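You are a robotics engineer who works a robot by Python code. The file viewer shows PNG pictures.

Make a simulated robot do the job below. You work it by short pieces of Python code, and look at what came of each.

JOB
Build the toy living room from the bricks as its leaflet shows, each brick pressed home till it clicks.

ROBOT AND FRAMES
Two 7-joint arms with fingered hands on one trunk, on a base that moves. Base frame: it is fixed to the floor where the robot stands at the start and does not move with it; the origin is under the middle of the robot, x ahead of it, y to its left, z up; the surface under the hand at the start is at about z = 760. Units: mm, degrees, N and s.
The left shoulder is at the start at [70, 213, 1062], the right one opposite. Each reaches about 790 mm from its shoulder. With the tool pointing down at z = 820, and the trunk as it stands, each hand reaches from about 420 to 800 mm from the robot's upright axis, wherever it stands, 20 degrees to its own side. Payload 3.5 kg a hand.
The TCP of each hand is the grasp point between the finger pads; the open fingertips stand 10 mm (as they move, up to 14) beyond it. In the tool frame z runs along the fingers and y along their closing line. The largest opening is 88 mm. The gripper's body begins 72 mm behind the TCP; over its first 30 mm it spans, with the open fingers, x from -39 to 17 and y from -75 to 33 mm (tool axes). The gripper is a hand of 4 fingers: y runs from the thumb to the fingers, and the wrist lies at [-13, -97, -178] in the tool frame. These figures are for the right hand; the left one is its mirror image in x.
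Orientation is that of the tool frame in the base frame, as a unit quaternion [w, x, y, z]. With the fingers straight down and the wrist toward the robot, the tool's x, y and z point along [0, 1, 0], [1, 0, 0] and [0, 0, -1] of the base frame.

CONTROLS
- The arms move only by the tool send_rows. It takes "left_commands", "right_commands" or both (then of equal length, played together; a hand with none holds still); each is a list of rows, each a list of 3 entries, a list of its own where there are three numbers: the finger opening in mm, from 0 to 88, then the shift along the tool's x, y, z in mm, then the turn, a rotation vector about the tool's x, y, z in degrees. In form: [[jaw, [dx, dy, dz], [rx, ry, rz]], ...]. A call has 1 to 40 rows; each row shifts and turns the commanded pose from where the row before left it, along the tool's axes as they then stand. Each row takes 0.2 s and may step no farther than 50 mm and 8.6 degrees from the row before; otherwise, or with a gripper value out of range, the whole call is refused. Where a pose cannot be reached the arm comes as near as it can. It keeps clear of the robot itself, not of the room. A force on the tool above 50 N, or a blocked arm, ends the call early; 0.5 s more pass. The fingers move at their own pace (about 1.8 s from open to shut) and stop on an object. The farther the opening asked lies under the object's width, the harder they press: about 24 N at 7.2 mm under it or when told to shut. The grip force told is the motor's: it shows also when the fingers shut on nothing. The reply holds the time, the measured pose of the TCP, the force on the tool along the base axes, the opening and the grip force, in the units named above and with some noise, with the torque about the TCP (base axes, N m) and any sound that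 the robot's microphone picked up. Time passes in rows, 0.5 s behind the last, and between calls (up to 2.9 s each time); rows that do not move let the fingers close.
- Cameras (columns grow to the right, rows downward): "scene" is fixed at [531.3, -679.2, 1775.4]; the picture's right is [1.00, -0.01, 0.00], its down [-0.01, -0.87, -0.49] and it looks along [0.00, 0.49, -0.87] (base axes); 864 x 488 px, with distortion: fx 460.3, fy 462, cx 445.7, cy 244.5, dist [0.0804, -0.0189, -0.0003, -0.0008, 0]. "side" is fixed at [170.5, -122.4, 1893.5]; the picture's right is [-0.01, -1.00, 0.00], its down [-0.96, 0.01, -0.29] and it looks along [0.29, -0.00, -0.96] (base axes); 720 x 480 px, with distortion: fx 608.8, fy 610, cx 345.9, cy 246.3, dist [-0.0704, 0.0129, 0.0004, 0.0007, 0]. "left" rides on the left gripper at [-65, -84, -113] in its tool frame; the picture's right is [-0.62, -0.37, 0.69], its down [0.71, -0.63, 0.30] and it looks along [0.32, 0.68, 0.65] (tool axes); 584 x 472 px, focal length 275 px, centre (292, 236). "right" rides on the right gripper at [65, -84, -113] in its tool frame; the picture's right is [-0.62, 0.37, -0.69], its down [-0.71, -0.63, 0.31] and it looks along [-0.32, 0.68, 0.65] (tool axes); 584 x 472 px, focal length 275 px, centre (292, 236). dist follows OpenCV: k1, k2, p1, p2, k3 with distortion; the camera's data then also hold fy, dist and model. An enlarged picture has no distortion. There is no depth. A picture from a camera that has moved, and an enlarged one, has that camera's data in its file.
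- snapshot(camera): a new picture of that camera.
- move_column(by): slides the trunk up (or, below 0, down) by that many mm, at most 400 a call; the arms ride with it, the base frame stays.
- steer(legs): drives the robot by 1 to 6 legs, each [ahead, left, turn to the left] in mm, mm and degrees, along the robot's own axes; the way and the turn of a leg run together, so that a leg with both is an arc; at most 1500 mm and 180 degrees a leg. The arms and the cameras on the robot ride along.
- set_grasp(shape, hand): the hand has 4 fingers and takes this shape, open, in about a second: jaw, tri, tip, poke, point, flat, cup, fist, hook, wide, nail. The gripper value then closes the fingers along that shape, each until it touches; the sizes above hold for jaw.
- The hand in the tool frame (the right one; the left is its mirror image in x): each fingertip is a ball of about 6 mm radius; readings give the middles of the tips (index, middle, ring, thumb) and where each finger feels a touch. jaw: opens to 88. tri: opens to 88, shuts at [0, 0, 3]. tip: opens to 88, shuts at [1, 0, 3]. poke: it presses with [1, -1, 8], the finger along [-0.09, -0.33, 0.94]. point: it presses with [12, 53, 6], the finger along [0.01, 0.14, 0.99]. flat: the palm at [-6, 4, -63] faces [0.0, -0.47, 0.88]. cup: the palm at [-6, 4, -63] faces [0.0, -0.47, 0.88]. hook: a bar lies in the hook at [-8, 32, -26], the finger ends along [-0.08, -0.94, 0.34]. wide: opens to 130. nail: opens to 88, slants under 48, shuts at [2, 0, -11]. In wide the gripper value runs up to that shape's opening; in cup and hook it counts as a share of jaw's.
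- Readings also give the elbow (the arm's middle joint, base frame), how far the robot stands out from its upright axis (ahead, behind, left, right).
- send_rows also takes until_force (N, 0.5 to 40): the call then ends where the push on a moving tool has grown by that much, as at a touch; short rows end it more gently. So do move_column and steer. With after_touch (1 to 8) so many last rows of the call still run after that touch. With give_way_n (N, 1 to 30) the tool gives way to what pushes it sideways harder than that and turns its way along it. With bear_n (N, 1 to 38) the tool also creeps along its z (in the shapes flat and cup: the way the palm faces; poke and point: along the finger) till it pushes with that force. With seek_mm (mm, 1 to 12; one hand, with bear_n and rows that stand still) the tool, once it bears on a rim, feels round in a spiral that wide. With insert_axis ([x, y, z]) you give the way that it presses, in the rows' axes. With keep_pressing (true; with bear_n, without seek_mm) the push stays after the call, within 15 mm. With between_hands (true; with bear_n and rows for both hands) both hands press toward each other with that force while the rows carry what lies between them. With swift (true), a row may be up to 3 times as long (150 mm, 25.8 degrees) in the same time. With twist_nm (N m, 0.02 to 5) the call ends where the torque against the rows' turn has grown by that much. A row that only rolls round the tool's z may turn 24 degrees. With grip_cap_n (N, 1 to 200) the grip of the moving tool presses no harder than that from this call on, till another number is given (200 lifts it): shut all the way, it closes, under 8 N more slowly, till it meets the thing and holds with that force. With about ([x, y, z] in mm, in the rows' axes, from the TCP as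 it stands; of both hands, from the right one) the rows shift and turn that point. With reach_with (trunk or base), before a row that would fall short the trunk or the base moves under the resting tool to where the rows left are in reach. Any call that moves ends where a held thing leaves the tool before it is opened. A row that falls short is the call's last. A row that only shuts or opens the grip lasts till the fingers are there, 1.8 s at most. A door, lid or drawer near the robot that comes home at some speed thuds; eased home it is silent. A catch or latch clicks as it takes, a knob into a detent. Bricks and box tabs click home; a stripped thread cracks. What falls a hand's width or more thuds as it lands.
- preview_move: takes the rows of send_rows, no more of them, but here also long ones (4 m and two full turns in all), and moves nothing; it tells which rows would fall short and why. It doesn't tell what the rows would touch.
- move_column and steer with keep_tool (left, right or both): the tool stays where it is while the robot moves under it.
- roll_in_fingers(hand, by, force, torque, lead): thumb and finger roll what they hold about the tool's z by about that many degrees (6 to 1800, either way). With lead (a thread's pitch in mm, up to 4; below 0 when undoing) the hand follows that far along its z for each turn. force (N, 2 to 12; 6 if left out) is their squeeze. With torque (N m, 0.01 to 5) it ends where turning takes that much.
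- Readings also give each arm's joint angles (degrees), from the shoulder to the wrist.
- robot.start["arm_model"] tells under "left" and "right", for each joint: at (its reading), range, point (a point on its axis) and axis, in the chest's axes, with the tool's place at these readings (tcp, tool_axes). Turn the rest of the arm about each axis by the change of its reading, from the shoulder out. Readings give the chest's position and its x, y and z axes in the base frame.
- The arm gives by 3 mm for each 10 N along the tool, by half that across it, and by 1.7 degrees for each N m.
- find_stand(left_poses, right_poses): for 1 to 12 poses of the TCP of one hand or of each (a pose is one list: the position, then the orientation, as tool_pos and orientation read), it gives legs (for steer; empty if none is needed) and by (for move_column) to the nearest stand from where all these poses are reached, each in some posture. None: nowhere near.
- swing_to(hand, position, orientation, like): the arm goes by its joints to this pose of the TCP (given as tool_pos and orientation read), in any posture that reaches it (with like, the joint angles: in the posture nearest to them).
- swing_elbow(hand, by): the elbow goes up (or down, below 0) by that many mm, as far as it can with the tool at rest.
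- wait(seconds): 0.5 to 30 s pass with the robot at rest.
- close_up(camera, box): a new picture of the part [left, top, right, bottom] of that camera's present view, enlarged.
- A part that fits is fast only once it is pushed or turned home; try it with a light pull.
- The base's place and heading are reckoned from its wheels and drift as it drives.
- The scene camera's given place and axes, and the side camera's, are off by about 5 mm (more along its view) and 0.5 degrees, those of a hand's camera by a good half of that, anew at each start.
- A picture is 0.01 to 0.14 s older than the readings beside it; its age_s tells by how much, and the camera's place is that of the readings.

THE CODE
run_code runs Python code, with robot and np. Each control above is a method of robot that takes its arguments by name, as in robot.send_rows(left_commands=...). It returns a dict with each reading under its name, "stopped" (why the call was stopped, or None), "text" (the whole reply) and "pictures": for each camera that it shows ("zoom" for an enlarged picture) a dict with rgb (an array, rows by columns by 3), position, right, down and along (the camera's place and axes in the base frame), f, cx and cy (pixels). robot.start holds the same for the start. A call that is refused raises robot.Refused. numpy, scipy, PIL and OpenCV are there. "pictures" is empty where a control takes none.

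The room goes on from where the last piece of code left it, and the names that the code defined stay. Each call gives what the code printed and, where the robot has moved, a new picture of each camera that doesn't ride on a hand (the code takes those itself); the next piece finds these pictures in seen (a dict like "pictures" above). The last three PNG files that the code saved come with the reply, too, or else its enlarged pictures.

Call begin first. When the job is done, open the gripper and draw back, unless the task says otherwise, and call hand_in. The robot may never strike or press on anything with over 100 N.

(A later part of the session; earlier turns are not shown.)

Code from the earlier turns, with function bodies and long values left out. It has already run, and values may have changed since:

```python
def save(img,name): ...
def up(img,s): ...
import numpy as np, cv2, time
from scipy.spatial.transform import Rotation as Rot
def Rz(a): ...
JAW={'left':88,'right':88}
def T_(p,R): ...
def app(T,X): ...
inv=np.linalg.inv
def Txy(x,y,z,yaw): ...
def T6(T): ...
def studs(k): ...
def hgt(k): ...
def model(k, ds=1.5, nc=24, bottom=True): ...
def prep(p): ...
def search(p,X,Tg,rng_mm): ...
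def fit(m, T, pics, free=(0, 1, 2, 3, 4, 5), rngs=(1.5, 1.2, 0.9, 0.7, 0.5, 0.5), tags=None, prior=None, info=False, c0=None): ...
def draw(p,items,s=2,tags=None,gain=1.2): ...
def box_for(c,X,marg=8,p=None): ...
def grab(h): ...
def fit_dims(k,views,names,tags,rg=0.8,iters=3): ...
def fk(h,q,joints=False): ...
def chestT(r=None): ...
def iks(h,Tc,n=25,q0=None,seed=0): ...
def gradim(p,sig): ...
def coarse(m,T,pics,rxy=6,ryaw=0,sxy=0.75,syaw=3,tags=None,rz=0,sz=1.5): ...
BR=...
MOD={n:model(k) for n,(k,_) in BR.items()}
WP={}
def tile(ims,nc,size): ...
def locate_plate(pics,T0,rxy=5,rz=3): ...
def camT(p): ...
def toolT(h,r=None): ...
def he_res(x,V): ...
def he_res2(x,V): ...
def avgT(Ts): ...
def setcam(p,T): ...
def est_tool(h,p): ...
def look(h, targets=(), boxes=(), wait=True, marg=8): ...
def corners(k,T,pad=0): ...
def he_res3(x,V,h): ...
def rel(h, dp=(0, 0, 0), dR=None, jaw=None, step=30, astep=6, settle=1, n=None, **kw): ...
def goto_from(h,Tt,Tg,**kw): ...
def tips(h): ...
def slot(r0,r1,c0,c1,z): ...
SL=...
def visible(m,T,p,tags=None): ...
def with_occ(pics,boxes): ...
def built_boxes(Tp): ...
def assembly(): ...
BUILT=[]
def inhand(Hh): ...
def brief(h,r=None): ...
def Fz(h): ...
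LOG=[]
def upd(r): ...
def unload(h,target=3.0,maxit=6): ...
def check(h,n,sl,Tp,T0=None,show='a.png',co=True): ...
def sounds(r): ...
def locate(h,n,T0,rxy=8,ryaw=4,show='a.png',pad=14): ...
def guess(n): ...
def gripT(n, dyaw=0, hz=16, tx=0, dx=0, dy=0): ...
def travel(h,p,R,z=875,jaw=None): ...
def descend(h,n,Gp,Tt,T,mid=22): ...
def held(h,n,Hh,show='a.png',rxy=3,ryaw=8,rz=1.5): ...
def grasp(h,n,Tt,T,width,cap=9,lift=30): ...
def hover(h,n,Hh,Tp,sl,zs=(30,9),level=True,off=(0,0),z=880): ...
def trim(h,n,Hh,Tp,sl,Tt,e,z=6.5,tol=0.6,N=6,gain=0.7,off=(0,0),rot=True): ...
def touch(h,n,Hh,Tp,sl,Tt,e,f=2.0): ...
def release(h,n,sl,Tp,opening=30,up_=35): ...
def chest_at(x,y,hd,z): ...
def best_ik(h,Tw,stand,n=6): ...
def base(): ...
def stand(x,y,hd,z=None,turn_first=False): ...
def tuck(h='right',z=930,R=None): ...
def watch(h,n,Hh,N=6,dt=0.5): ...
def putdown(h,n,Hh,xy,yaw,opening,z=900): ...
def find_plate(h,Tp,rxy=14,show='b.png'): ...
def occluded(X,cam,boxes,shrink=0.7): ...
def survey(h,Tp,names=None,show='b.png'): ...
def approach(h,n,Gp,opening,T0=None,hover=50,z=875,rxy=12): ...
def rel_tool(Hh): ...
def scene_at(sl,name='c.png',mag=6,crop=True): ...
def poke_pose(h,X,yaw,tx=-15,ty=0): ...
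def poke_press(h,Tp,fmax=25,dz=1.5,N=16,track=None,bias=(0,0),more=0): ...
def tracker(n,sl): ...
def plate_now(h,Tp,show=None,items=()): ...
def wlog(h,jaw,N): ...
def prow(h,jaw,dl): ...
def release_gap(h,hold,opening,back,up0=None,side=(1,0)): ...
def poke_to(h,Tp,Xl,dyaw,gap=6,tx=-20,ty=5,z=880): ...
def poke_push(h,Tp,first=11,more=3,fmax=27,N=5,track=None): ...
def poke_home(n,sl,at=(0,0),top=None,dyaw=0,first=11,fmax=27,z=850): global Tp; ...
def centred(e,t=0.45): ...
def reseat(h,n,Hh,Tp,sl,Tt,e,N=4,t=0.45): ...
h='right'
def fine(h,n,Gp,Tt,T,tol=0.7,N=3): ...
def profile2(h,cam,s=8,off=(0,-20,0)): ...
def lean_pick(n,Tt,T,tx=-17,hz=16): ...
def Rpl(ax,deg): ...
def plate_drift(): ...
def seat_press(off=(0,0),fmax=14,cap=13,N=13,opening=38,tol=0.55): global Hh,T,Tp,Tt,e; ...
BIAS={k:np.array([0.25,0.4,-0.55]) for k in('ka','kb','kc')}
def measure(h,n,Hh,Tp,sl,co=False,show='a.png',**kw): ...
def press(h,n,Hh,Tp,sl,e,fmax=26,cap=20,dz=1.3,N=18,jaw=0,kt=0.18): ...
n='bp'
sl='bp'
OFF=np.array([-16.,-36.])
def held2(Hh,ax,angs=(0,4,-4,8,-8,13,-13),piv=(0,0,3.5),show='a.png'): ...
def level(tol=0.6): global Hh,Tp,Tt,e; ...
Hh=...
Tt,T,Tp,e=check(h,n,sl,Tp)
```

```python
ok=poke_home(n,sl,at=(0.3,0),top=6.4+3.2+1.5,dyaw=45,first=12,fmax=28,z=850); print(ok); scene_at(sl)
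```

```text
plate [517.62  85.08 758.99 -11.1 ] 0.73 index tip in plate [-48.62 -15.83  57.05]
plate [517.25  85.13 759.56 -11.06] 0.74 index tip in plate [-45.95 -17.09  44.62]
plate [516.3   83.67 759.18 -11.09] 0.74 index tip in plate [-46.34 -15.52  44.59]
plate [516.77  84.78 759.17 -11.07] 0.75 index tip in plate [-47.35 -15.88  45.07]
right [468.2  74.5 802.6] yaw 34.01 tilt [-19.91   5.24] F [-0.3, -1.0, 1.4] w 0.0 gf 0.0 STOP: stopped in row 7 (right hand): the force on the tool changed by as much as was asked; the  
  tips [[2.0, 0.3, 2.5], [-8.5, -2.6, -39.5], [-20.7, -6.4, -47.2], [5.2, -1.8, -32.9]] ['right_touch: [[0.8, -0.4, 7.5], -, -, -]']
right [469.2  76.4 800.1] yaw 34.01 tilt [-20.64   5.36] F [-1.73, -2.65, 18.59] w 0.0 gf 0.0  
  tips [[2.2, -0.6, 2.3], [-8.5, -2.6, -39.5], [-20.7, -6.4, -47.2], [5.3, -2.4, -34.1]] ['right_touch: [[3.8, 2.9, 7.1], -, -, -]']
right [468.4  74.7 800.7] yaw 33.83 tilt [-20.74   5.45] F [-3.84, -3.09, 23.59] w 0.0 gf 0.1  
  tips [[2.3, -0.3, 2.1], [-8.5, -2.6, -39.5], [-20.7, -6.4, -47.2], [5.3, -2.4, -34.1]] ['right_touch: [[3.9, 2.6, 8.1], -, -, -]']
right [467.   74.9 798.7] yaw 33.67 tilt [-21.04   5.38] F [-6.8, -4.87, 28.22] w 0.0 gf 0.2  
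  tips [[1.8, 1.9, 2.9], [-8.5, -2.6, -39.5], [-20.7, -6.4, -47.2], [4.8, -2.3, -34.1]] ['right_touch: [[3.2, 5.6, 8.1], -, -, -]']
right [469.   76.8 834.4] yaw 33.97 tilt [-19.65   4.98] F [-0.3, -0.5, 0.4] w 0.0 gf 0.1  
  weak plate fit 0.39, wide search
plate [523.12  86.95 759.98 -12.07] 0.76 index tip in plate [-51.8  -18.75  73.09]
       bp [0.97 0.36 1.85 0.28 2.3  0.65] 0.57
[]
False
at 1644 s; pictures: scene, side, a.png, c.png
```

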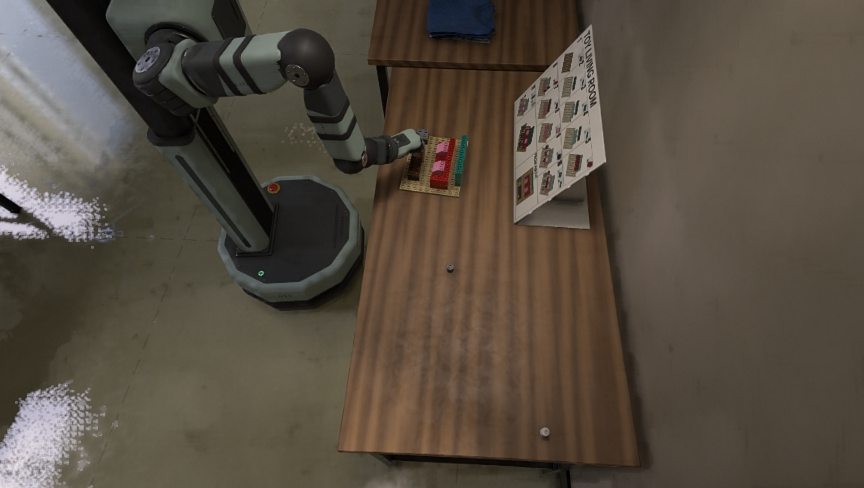

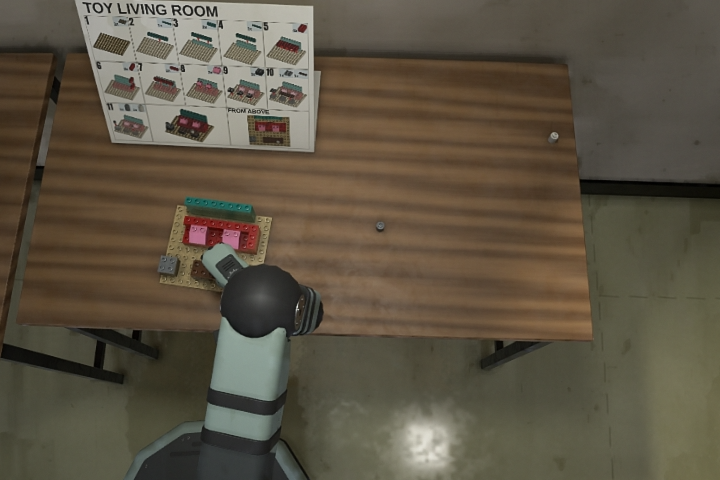

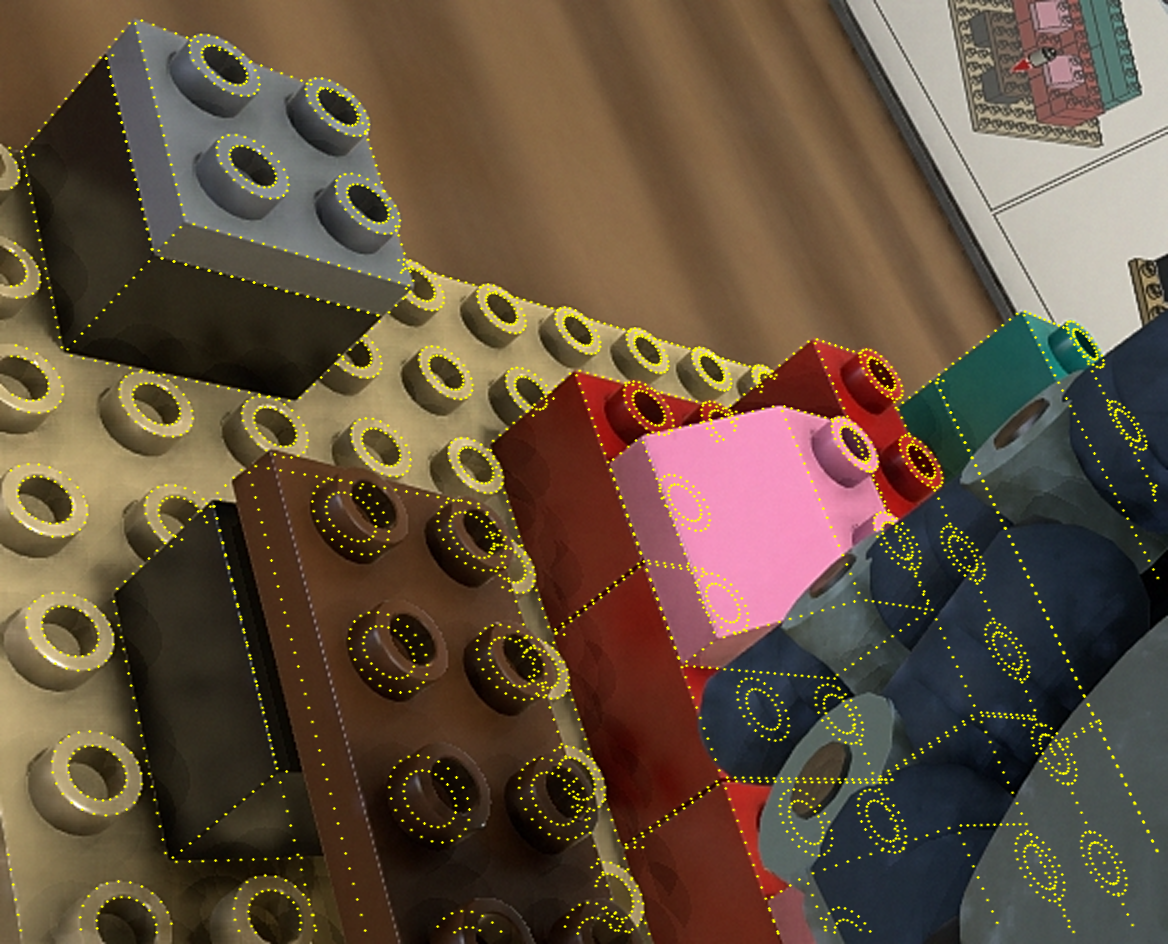

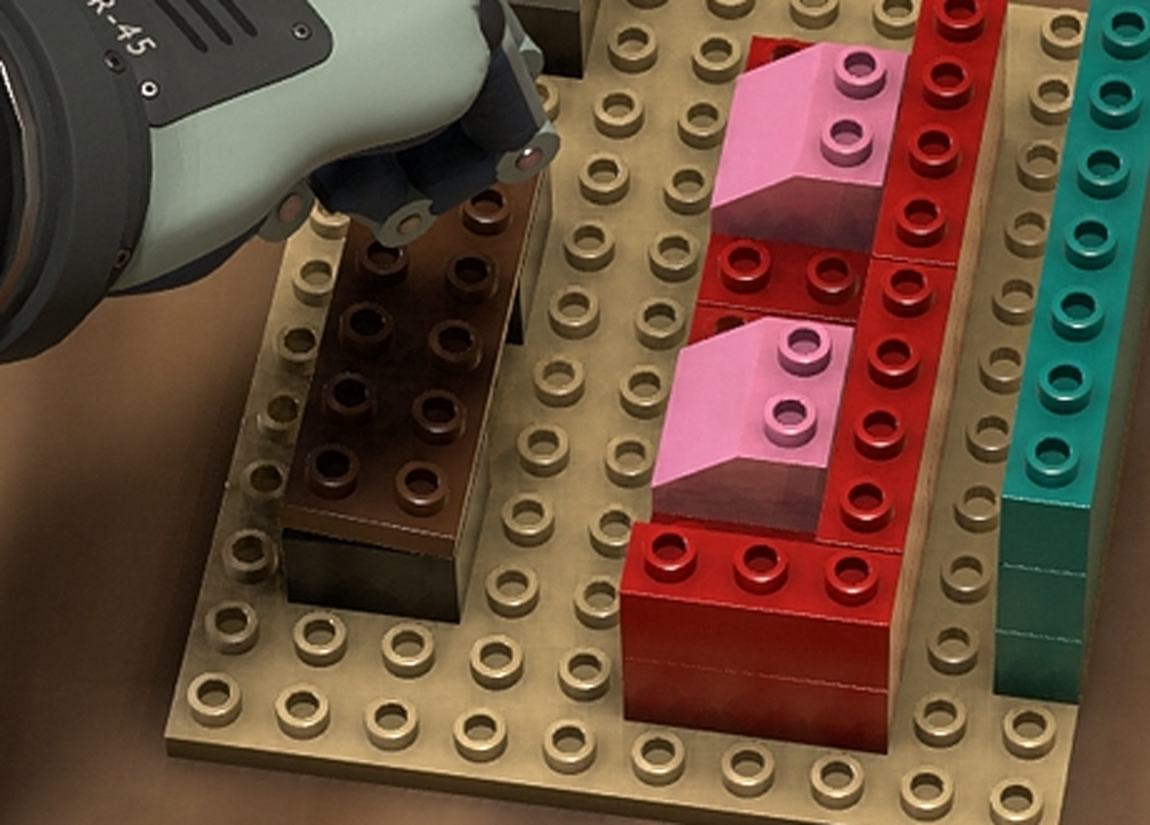

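```python
def fitslot(n,sl,Tp,hyps,show='a.png'):
    Tt,p,zs=look(h,[corners(BR[n][0],Tp@SL[sl],14)]); bb=built_boxes(Tp); A_=[b for b,(nn,s) in zip(bb,BUILT) if s!=sl]; with_occ(zs,A_); res=[]
    for z,ax,ay in hyps:
        T0=Tp@SL[sl]@T_([0,0,z],Rot.from_euler('xy',[ax,ay],degrees=True).as_matrix())
        T1,s=fit(MOD[n],T0,zs,rngs=(2,1.5,1.2,0.9,0.7,0.5,0.5)); res.append((s,T1))
    s,T=max(res,key=lambda a:a[0]); e=T6(inv(Tp@SL[sl])@T); print(sl,e,'%.2f'%s)
    if show: save(draw(zs[0],[(MOD[n],T)],2,gain=1.6),show)
    return T,e
Tt,Tp,tip=plate_now(h,Tp)
T,e=fitslot(n,sl,Tp,[(z,0,a) for z in(1,2,3) for a in(0,3,6,8)])
print(app(inv(Tp@SL[sl])@T,[[x,y,0] for x in(-16,16) for y in(-48,48)]))
```

```text
plate [523.04  86.95 760.08 -12.07] 0.76 index tip in plate [-51.77 -18.73  72.88]
bp [-0.05  0.09  1.65 -0.15  6.56 -0.09] 0.75
[[-16.   -47.89   3.6 ]
 [-15.88  48.11   3.34]
 [ 15.79 -47.94  -0.05]
 [ 15.91  48.06  -0.31]]
at 1645 s; pictures: scene, side, a.png
```

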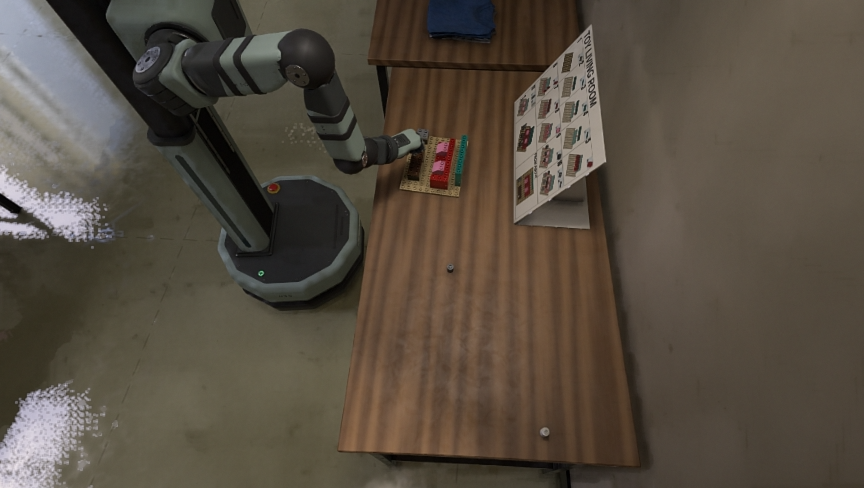

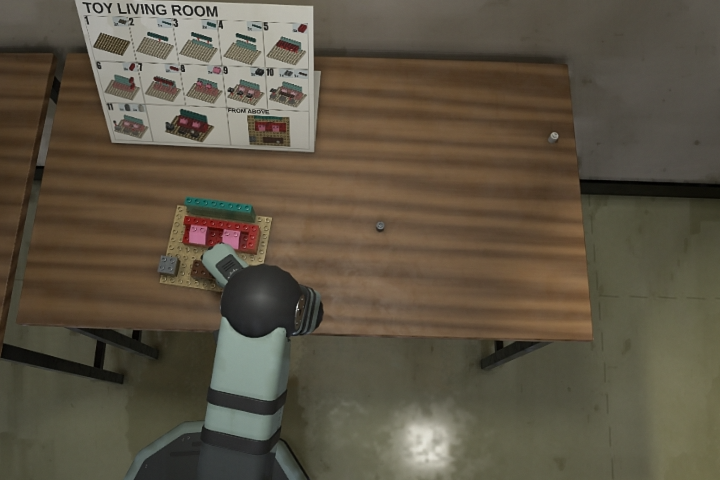

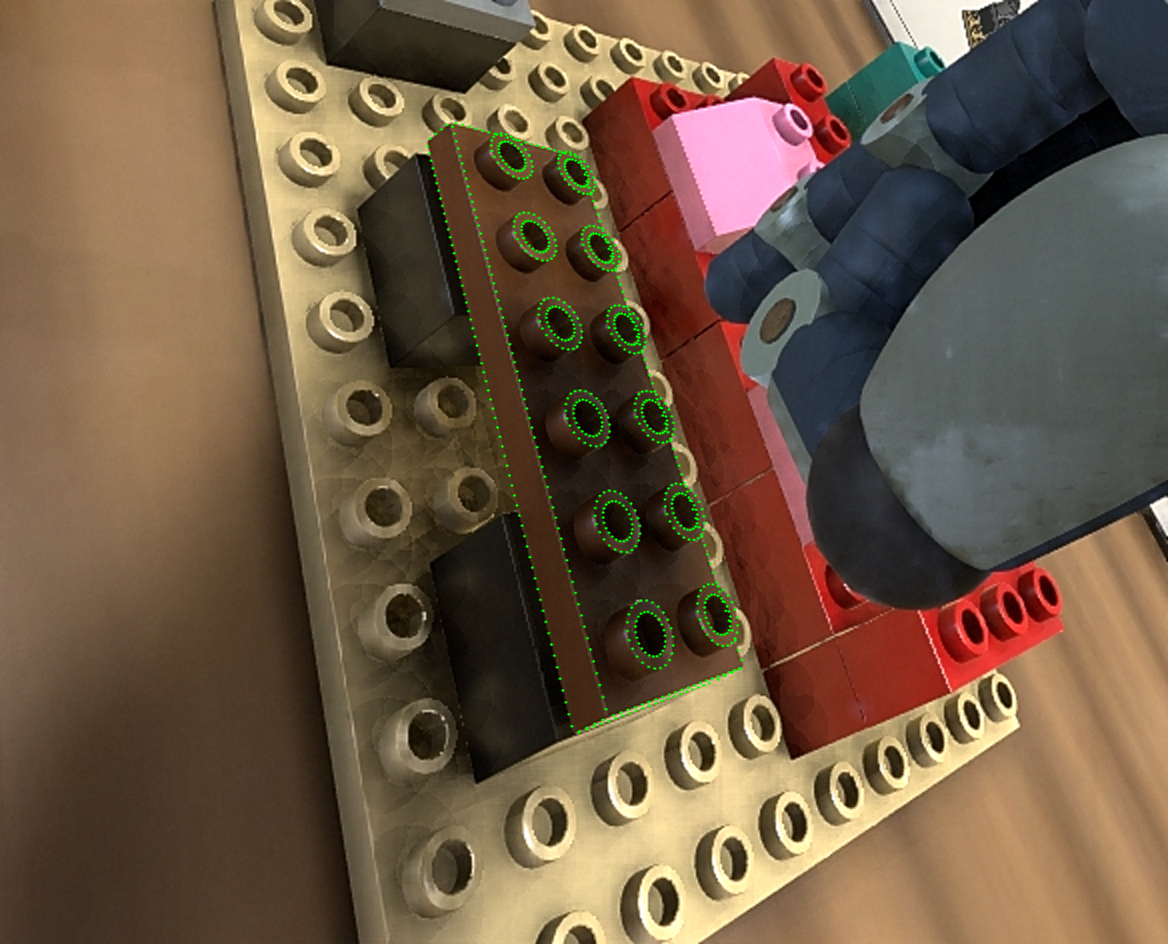

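```python
def poke_push(h,Tp,first=11,more=3,fmax=27,N=7,track=None,extra=0):
    n0=len(LOG)
    r=rel(h,[0,0,-14],step=0.7,until_force=2.5,settle=0); brief(h); tips(h); assert r['stopped']
    for i in range(N):
        F=Fz(h); d=np.clip(F[:2]*0.3,-1.0,1.0) if i else [0,0]
        rel(h,[d[0],d[1],-(first if i==0 else more)],step=2,settle=3); brief(h); tips(h)
        if len(LOG)>n0 or Fz(h)[2]>fmax: break
    if len(LOG)==n0: upd(robot.wait(seconds=0.5))
    F=Fz(h); d=np.clip(F[:2]*0.35,-1.5,1.5)
    if np.abs(d).max()>0.5: rel(h,[d[0],d[1],0],settle=1); brief(h)
    rel(h,[0,0,50],step=25); brief(h)
    Tt,Tp,tip=plate_now(h,Tp,show='a.png')
    if track: track(Tp)
    return Tp,[l[1] for l in LOG[n0:]]
ok=poke_home(n,sl,at=(-8.5,-1.0),top=12.6,dyaw=75,first=7,fmax=24,z=845); print(ok); scene_at(sl)
T,e=fitslot(n,sl,Tp,[(z,0,a) for z in(0,1,2) for a in(0,3,6)])
```

```text
plate [522.68  86.47 758.77 -12.1 ] 0.65 index tip in plate [-55.97 -18.65  57.46]
plate [522.45  87.03 759.87 -12.15] 0.61 index tip in plate [-56.41 -16.95  46.67]
right [467.2  81.  804.3] yaw 63.12 tilt [-20.26   4.96] F [0.3, -0.3, 0.8] w 0.0 gf 0.0 STOP: stopped in row 11 (right hand): the force on the tool changed by as much as was asked; the 
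  tips [[2.2, -0.4, 2.3], [-8.5, -2.6, -39.5], [-20.7, -6.4, -47.2], [4.8, -2.3, -34.1]] ['right_touch: [[1.1, -1.8, 6.4], -, -, -]']
right [466.2  80.7 802.2] yaw 62.97 tilt [-20.2    5.21] F [-1.31, -0.53, 10.35] w 0.0 gf 0.0  
  tips [[2.8, -0.9, 2.2], [-8.5, -2.6, -39.5], [-20.7, -6.4, -47.2], [4.8, -2.3, -34.1]] ['right_touch: [[2.5, -0.9, 4.8], -, -, -]']
right [466.8  83.2 799.9] yaw 63.10 tilt [-20.48   5.02] F [-0.55, 1.95, 11.33] w 0.0 gf 0.0  
  tips [[4.8, -4.0, -0.3], [-8.5, -2.6, -39.5], [-20.7, -6.4, -47.2], [4.8, -2.3, -34.1]] ['right_touch: [[2.4, -3.9, 3.6], -, -, -]']
right [464.8  86.4 799.1] yaw 63.11 tilt [-20.62   4.93] F [2.88, 2.78, 14.54] w 0.0 gf 0.1  
  tips [[2.9, -5.2, -0.9], [-8.5, -2.6, -39.5], [-20.7, -6.4, -47.2], [4.8, -2.3, -34.1]] ['right_touch: [[-0.5, -5.8, 3.4], -, -, -]']
right [466.9  88.6 798.8] yaw 63.33 tilt [-20.86   4.94] F [1.49, 4.42, 21.01] w 0.0 gf 0.1  
  tips [[3.1, -7.7, -0.7], [-8.5, -2.6, -39.5], [-20.7, -6.4, -47.2], [4.8, -2.3, -34.1]] ['right_touch: [[0.4, -8.3, 3.6], -, -, -]']
right [468.6  87.9 798.2] yaw 63.35 tilt [-20.88   4.83] F [1.03, 2.14, 26.83] w 0.0 gf 0.0  
  tips [[3.1, -9.1, -3.7], [-8.5, -2.6, -39.5], [-20.7, -6.4, -47.2], [4.8, -2.3, -34.1]] ['right_touch: [[0.6, -8.6, 3.1], -, -, -]']
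right [464.5  85.6 798.2] yaw 63.12 tilt [-20.51   4.9 ] F [-5.0, -4.2, 28.1] w 0.0 gf 0.0  
right [466.8  85.1 834.9] yaw 63.11 tilt [-19.95   5.24] F [0.2, 0.0, -0.9] w 0.0 gf 0.1  
plate [527.46  86.96 759.37 -12.87] 0.62 index tip in plate [-61.19 -14.28  73.79]
       bp [ 0.42  0.39  0.04  0.08 -1.53  0.12] 0.73
[]
False
bp [ 0.36  0.33  0.1   0.05 -1.46  0.12] 0.76
at 1663 s; pictures: scene, side, c.png, a.png
```

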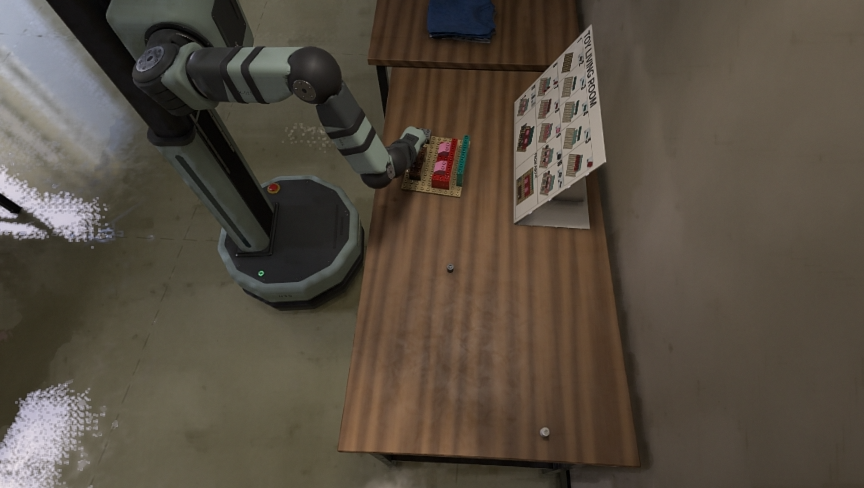

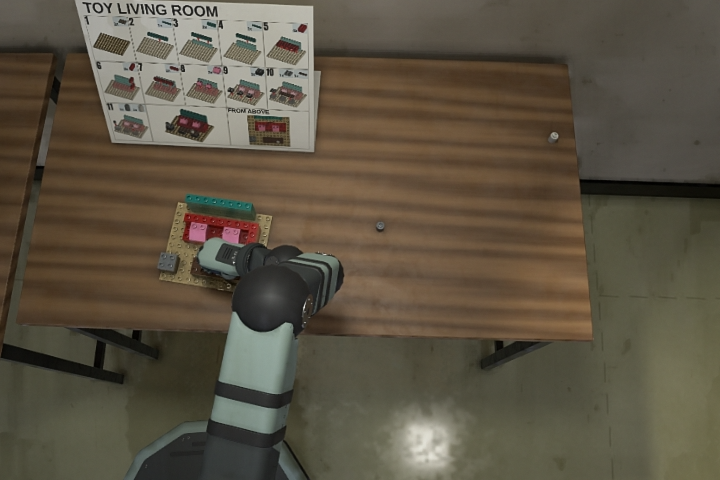

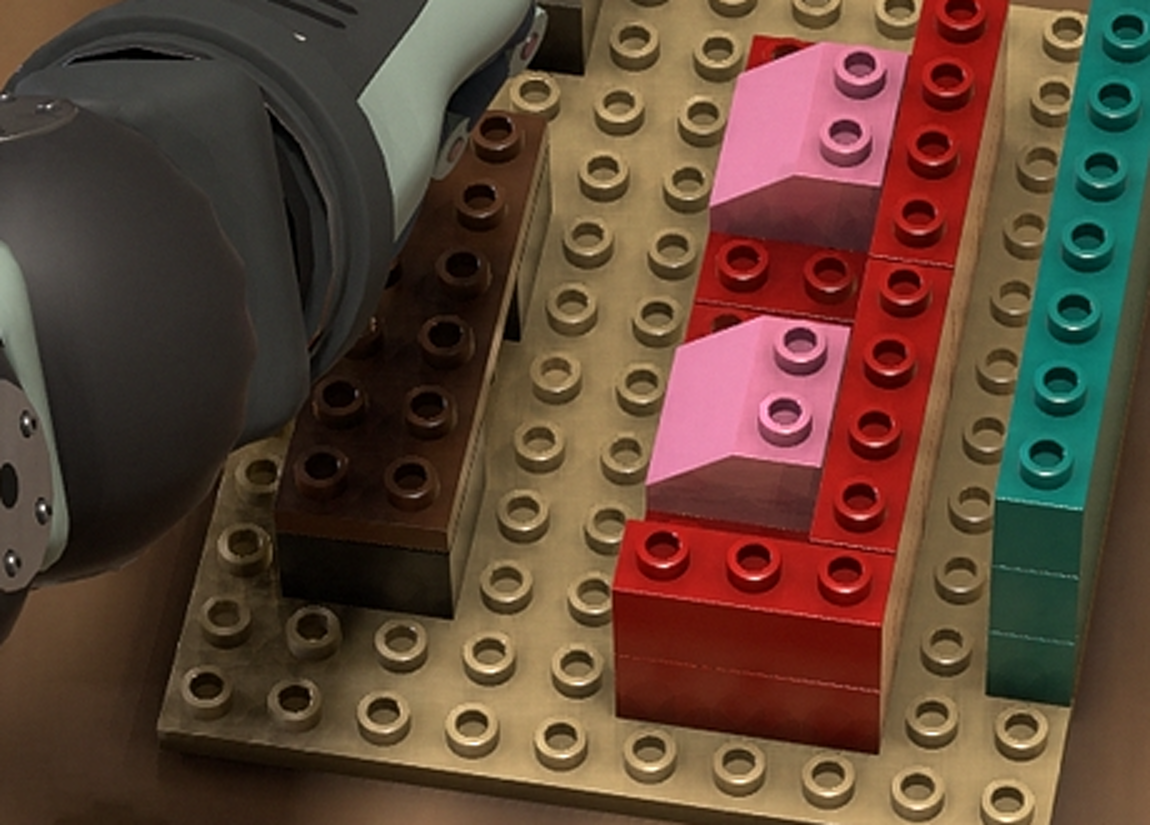

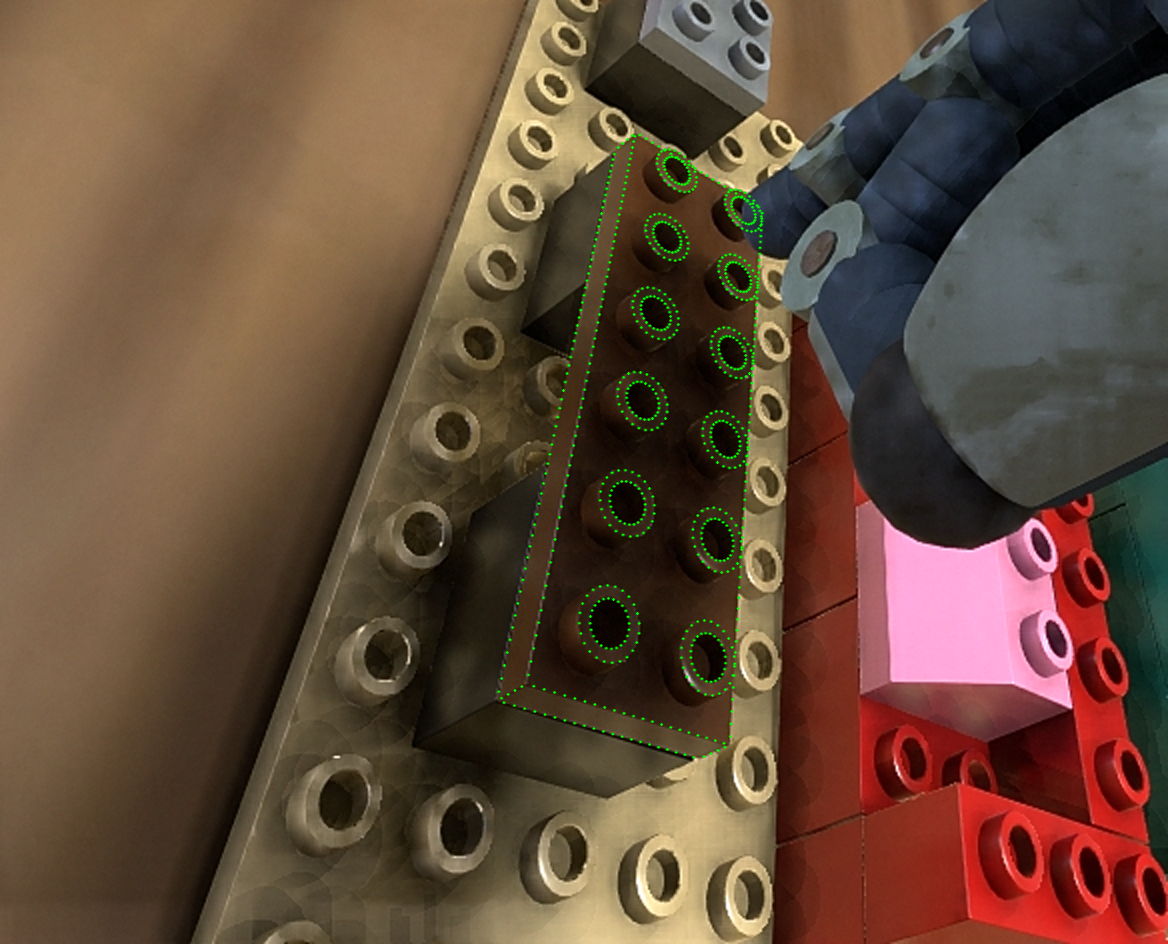

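```python
def poke_push(h,Tp,first=11,more=3,fmax=27,N=7,track=None):
    n0=len(LOG)
    r=rel(h,[0,0,-14],step=0.7,until_force=2.5,settle=0); brief(h); tips(h); assert r['stopped']
    for i in range(N):
        rel(h,[0,0,-(first if i==0 else more)],step=2,settle=3); brief(h); tips(h)
        if len(LOG)>n0 or Fz(h)[2]>fmax: break
    if len(LOG)==n0: upd(robot.wait(seconds=0.5))
    rel(h,[0,0,50],step=25); brief(h)
    Tt,Tp,tip=plate_now(h,Tp,show='a.png')
    if track: track(Tp)
    return Tp,[l[1] for l in LOG[n0:]]
ok=poke_home(n,sl,at=(6.5,-0.5),top=10.4,dyaw=75,first=8,fmax=21,z=840); print(ok); scene_at(sl)
T,e=fitslot(n,sl,Tp,[(z,0,a) for z in(-0.5,0.5) for a in(-2,0,2)])
```

```text
plate [527.63  86.88 759.83 -12.82] 0.75 index tip in plate [-41.78 -16.72  54.53]
plate [527.39  87.67 758.75 -12.79] 0.73 index tip in plate [-41.74 -17.64  44.66]
plate [527.63  86.98 759.39 -12.74] 0.73 index tip in plate [-40.9  -16.82  44.  ]
right [484.7  78.2 802.5] yaw 62.22 tilt [-20.13   5.45] F [-0.3, -1.0, 1.5] w 0.0 gf 0.2 STOP: stopped in row 7 (right hand): the force on the tool changed by as much as was asked; the  
  tips [[2.3, -0.1, 2.7], [-8.5, -2.6, -39.5], [-20.7, -6.4, -47.2], [4.9, -2.1, -34.0]] ['right_touch: [[2.3, 1.5, 7.4], -, -, -]']
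  ** t=1673.0 ['heard: click']
right [484.8  80.2 800.4] yaw 62.24 tilt [-20.34   5.15] F [-1.46, 0.12, 10.69] w 0.0 gf 0.1  ['heard: click']
  tips [[1.2, -1.1, 1.3], [-8.5, -2.6, -39.5], [-20.7, -6.4, -47.2], [4.6, -3.2, -34.5]] ['right_touch: [[0.9, -1.2, 4.0], -, -, -]']
right [484.2  78.5 844.4] yaw 62.13 tilt [-20.04   5.33] F [-0.2, -0.7, 0.0] w 0.0 gf 0.1  
plate [528.48  87.39 759.82 -12.87] 0.76 index tip in plate [-42.18 -16.53  82.13]
       bp [ 0.32  0.52 -0.37  0.16  0.56  0.19] 0.78
[['heard: click']]
True
bp [-0.13  0.13 -0.77  0.17  0.61  0.19] 0.79
at 1675 s; pictures: scene, side, c.png, a.png
```

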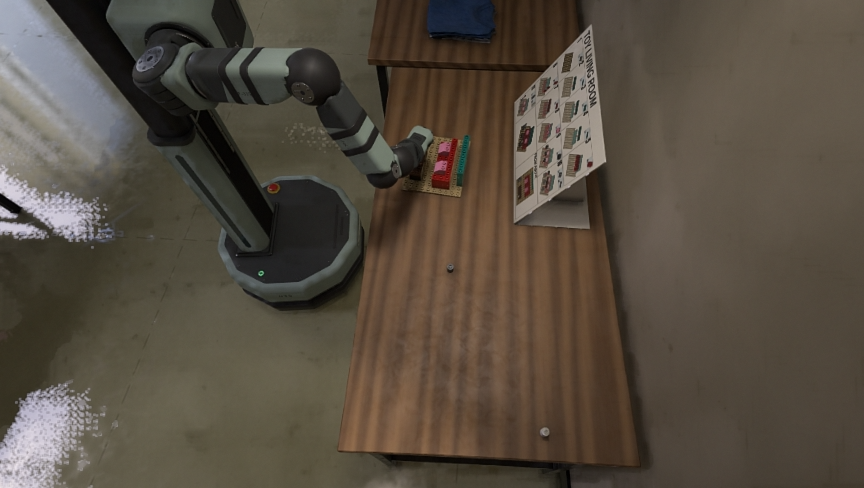

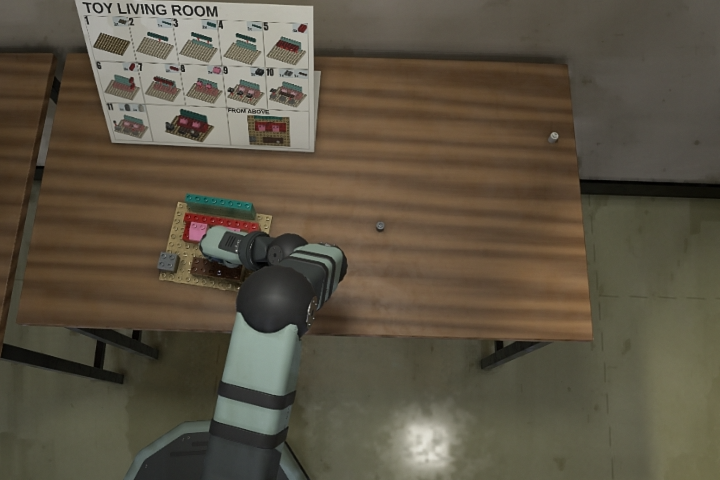

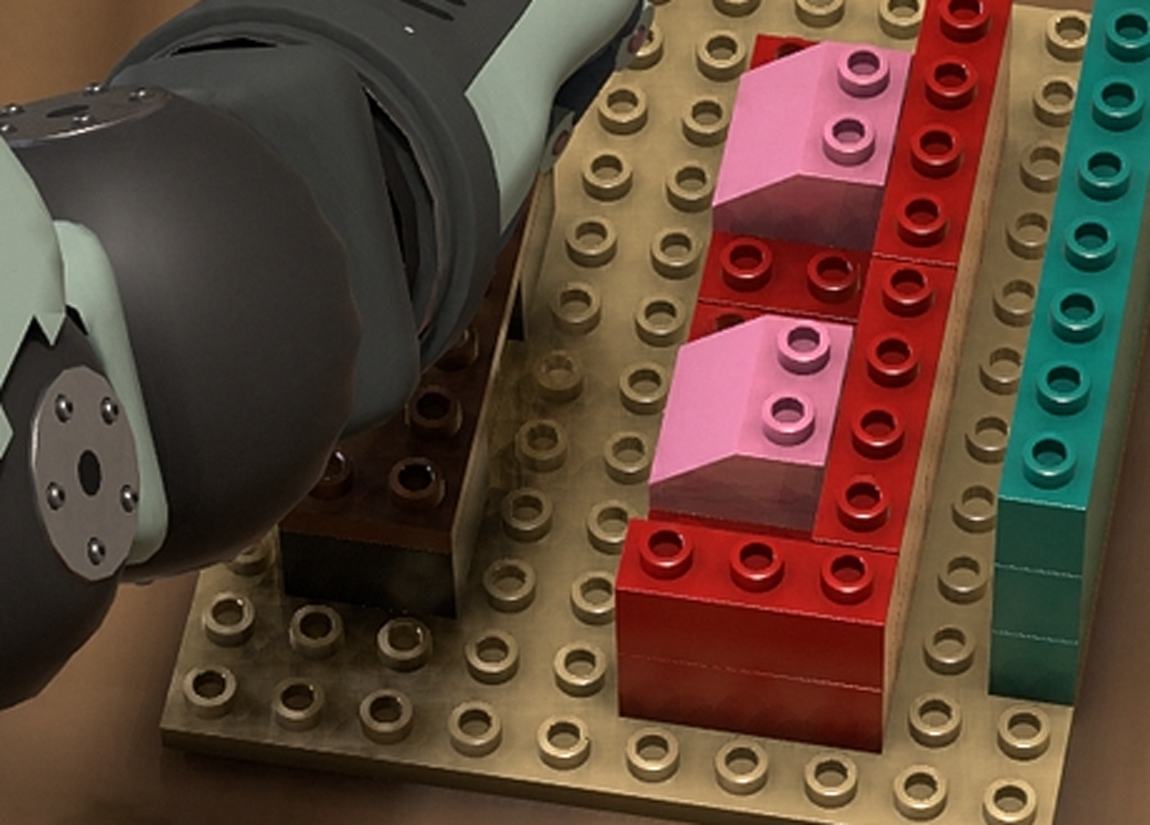

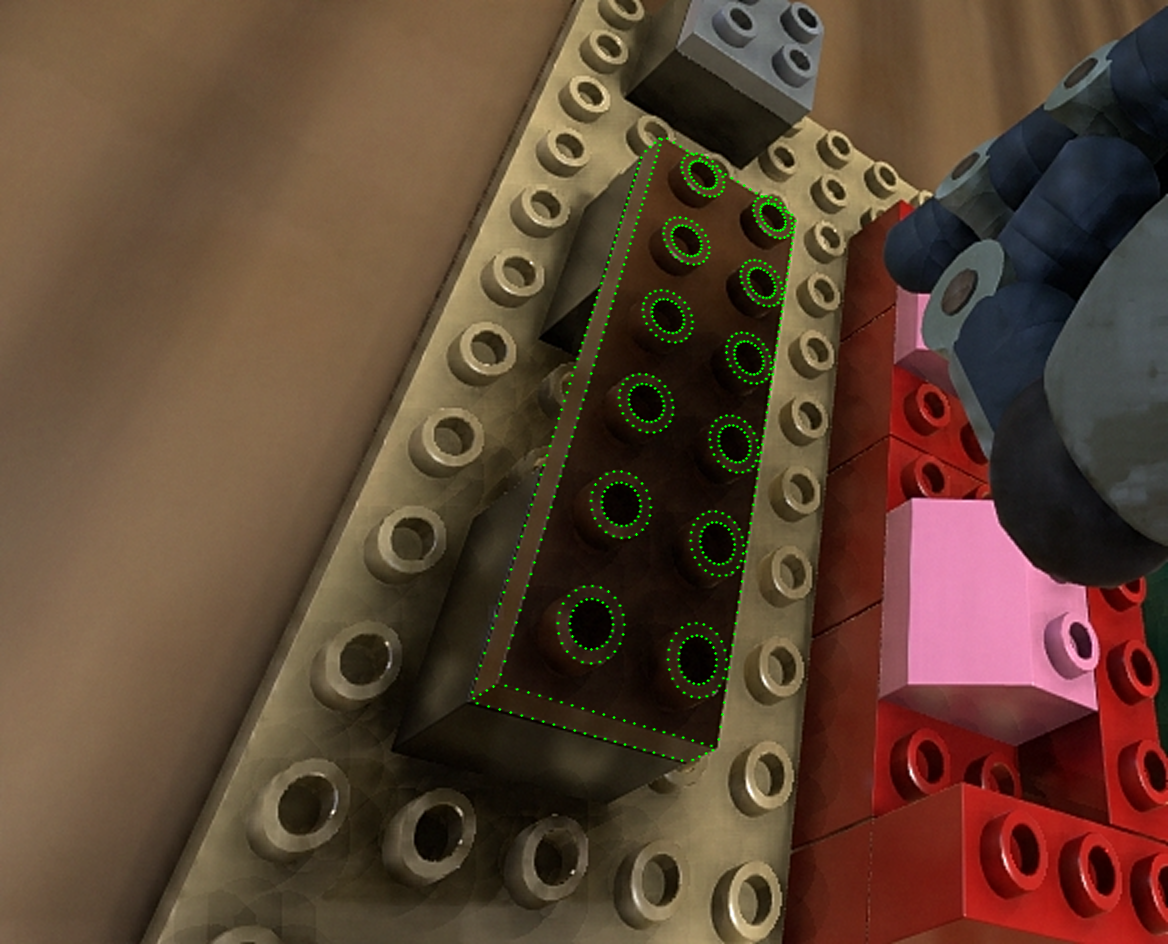

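```python
import inspect
print(SL['gr'],SL['wr'],WP['gr'],WP['wr'],OFF)
r=robot.snapshot(camera='scene'); r2=robot.snapshot(camera='side')
from PIL import Image
Image.fromarray(r['pictures']['scene']['rgb']).save('/tmp/a.png'); Image.fromarray(r2['pictures']['side']['rgb']).save('/tmp/b.png')
print(r['text'][:1500])
```

```text
[[  1.   0.   0. -56.]
 [  0.   1.   0.  88.]
 [  0.   0.   1.  32.]
 [  0.   0.   0.   1.]] [[  1.   0.   0. -56.]
 [  0.   1.   0. -40.]
 [  0.   0.   1.  32.]
 [  0.   0.   0.   1.]] [[   1.      0.      0.    551.03]
 [   0.      1.      0.   -194.72]
 [   0.      0.      1.    760.  ]
 [   0.      0.      0.      1.  ]] [[   1.      0.      0.    739.7 ]
 [   0.      1.      0.   -557.88]
 [   0.      0.      1.    760.  ]
 [   0.      0.      0.      1.  ]] [-16. -36.]
taken
at 1675 s; pictures: a.png, b.png
```

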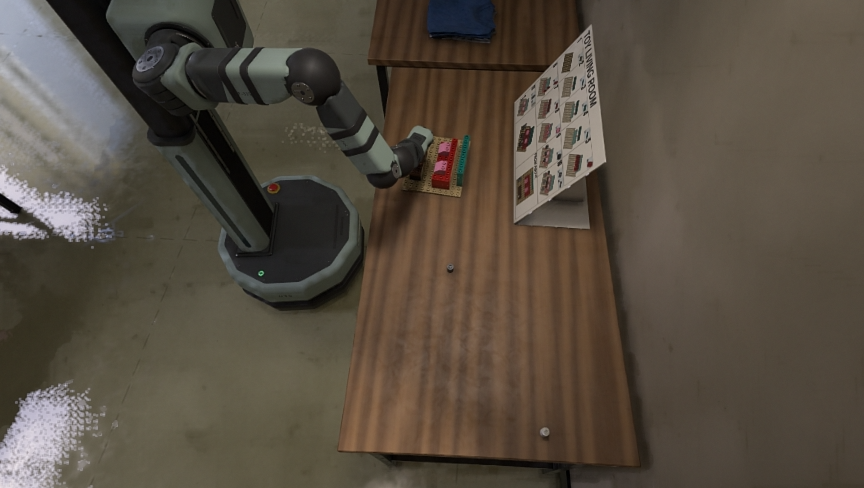

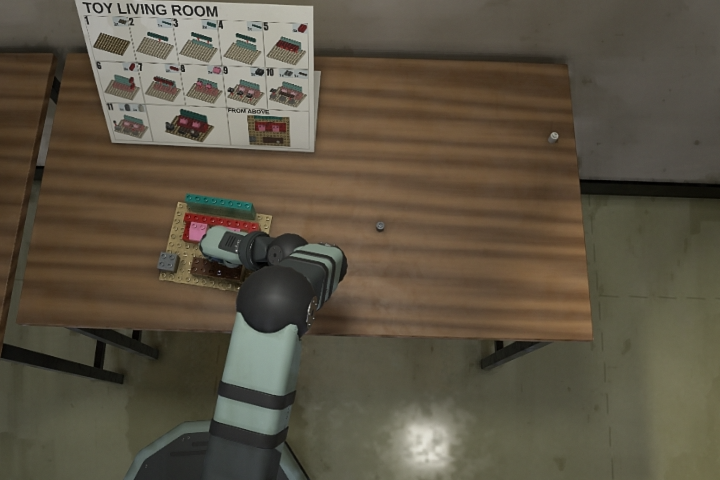

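```python
z=robot.close_up(camera='side',box=[100,100,220,150]); im=z['pictures']['zoom']['rgb']; print(im.shape); save(up(im,1.6),'a.png')
z=robot.close_up(camera='side',box=[215,100,320,155]); im=z['pictures']['zoom']['rgb']; save(up(im,1.6),'b.png')
a=robot.close_up(camera='side',box=[360,207,400,247])['pictures']['zoom']['rgb']; b=robot.close_up(camera='side',box=[534,117,574,157])['pictures']['zoom']['rgb']
print(a.shape,b.shape); save(np.concatenate([a,b],1),'c.png')
print(BR['gr'],BR['wr'],BIAS)
```

```text
(482, 720, 3)
(482, 720, 3) (482, 720, 3)
((1, 1, 'round'), (380, 226)) ((1, 1, 'round'), (554, 136)) {'ka': array([ 0.25,  0.4 , -0.55]), 'kb': array([ 0.25,  0.4 , -0.55]), 'kc': array([ 0.25,  0.4 , -0.55])}
at 1675 s; pictures: a.png, b.png, c.png
```

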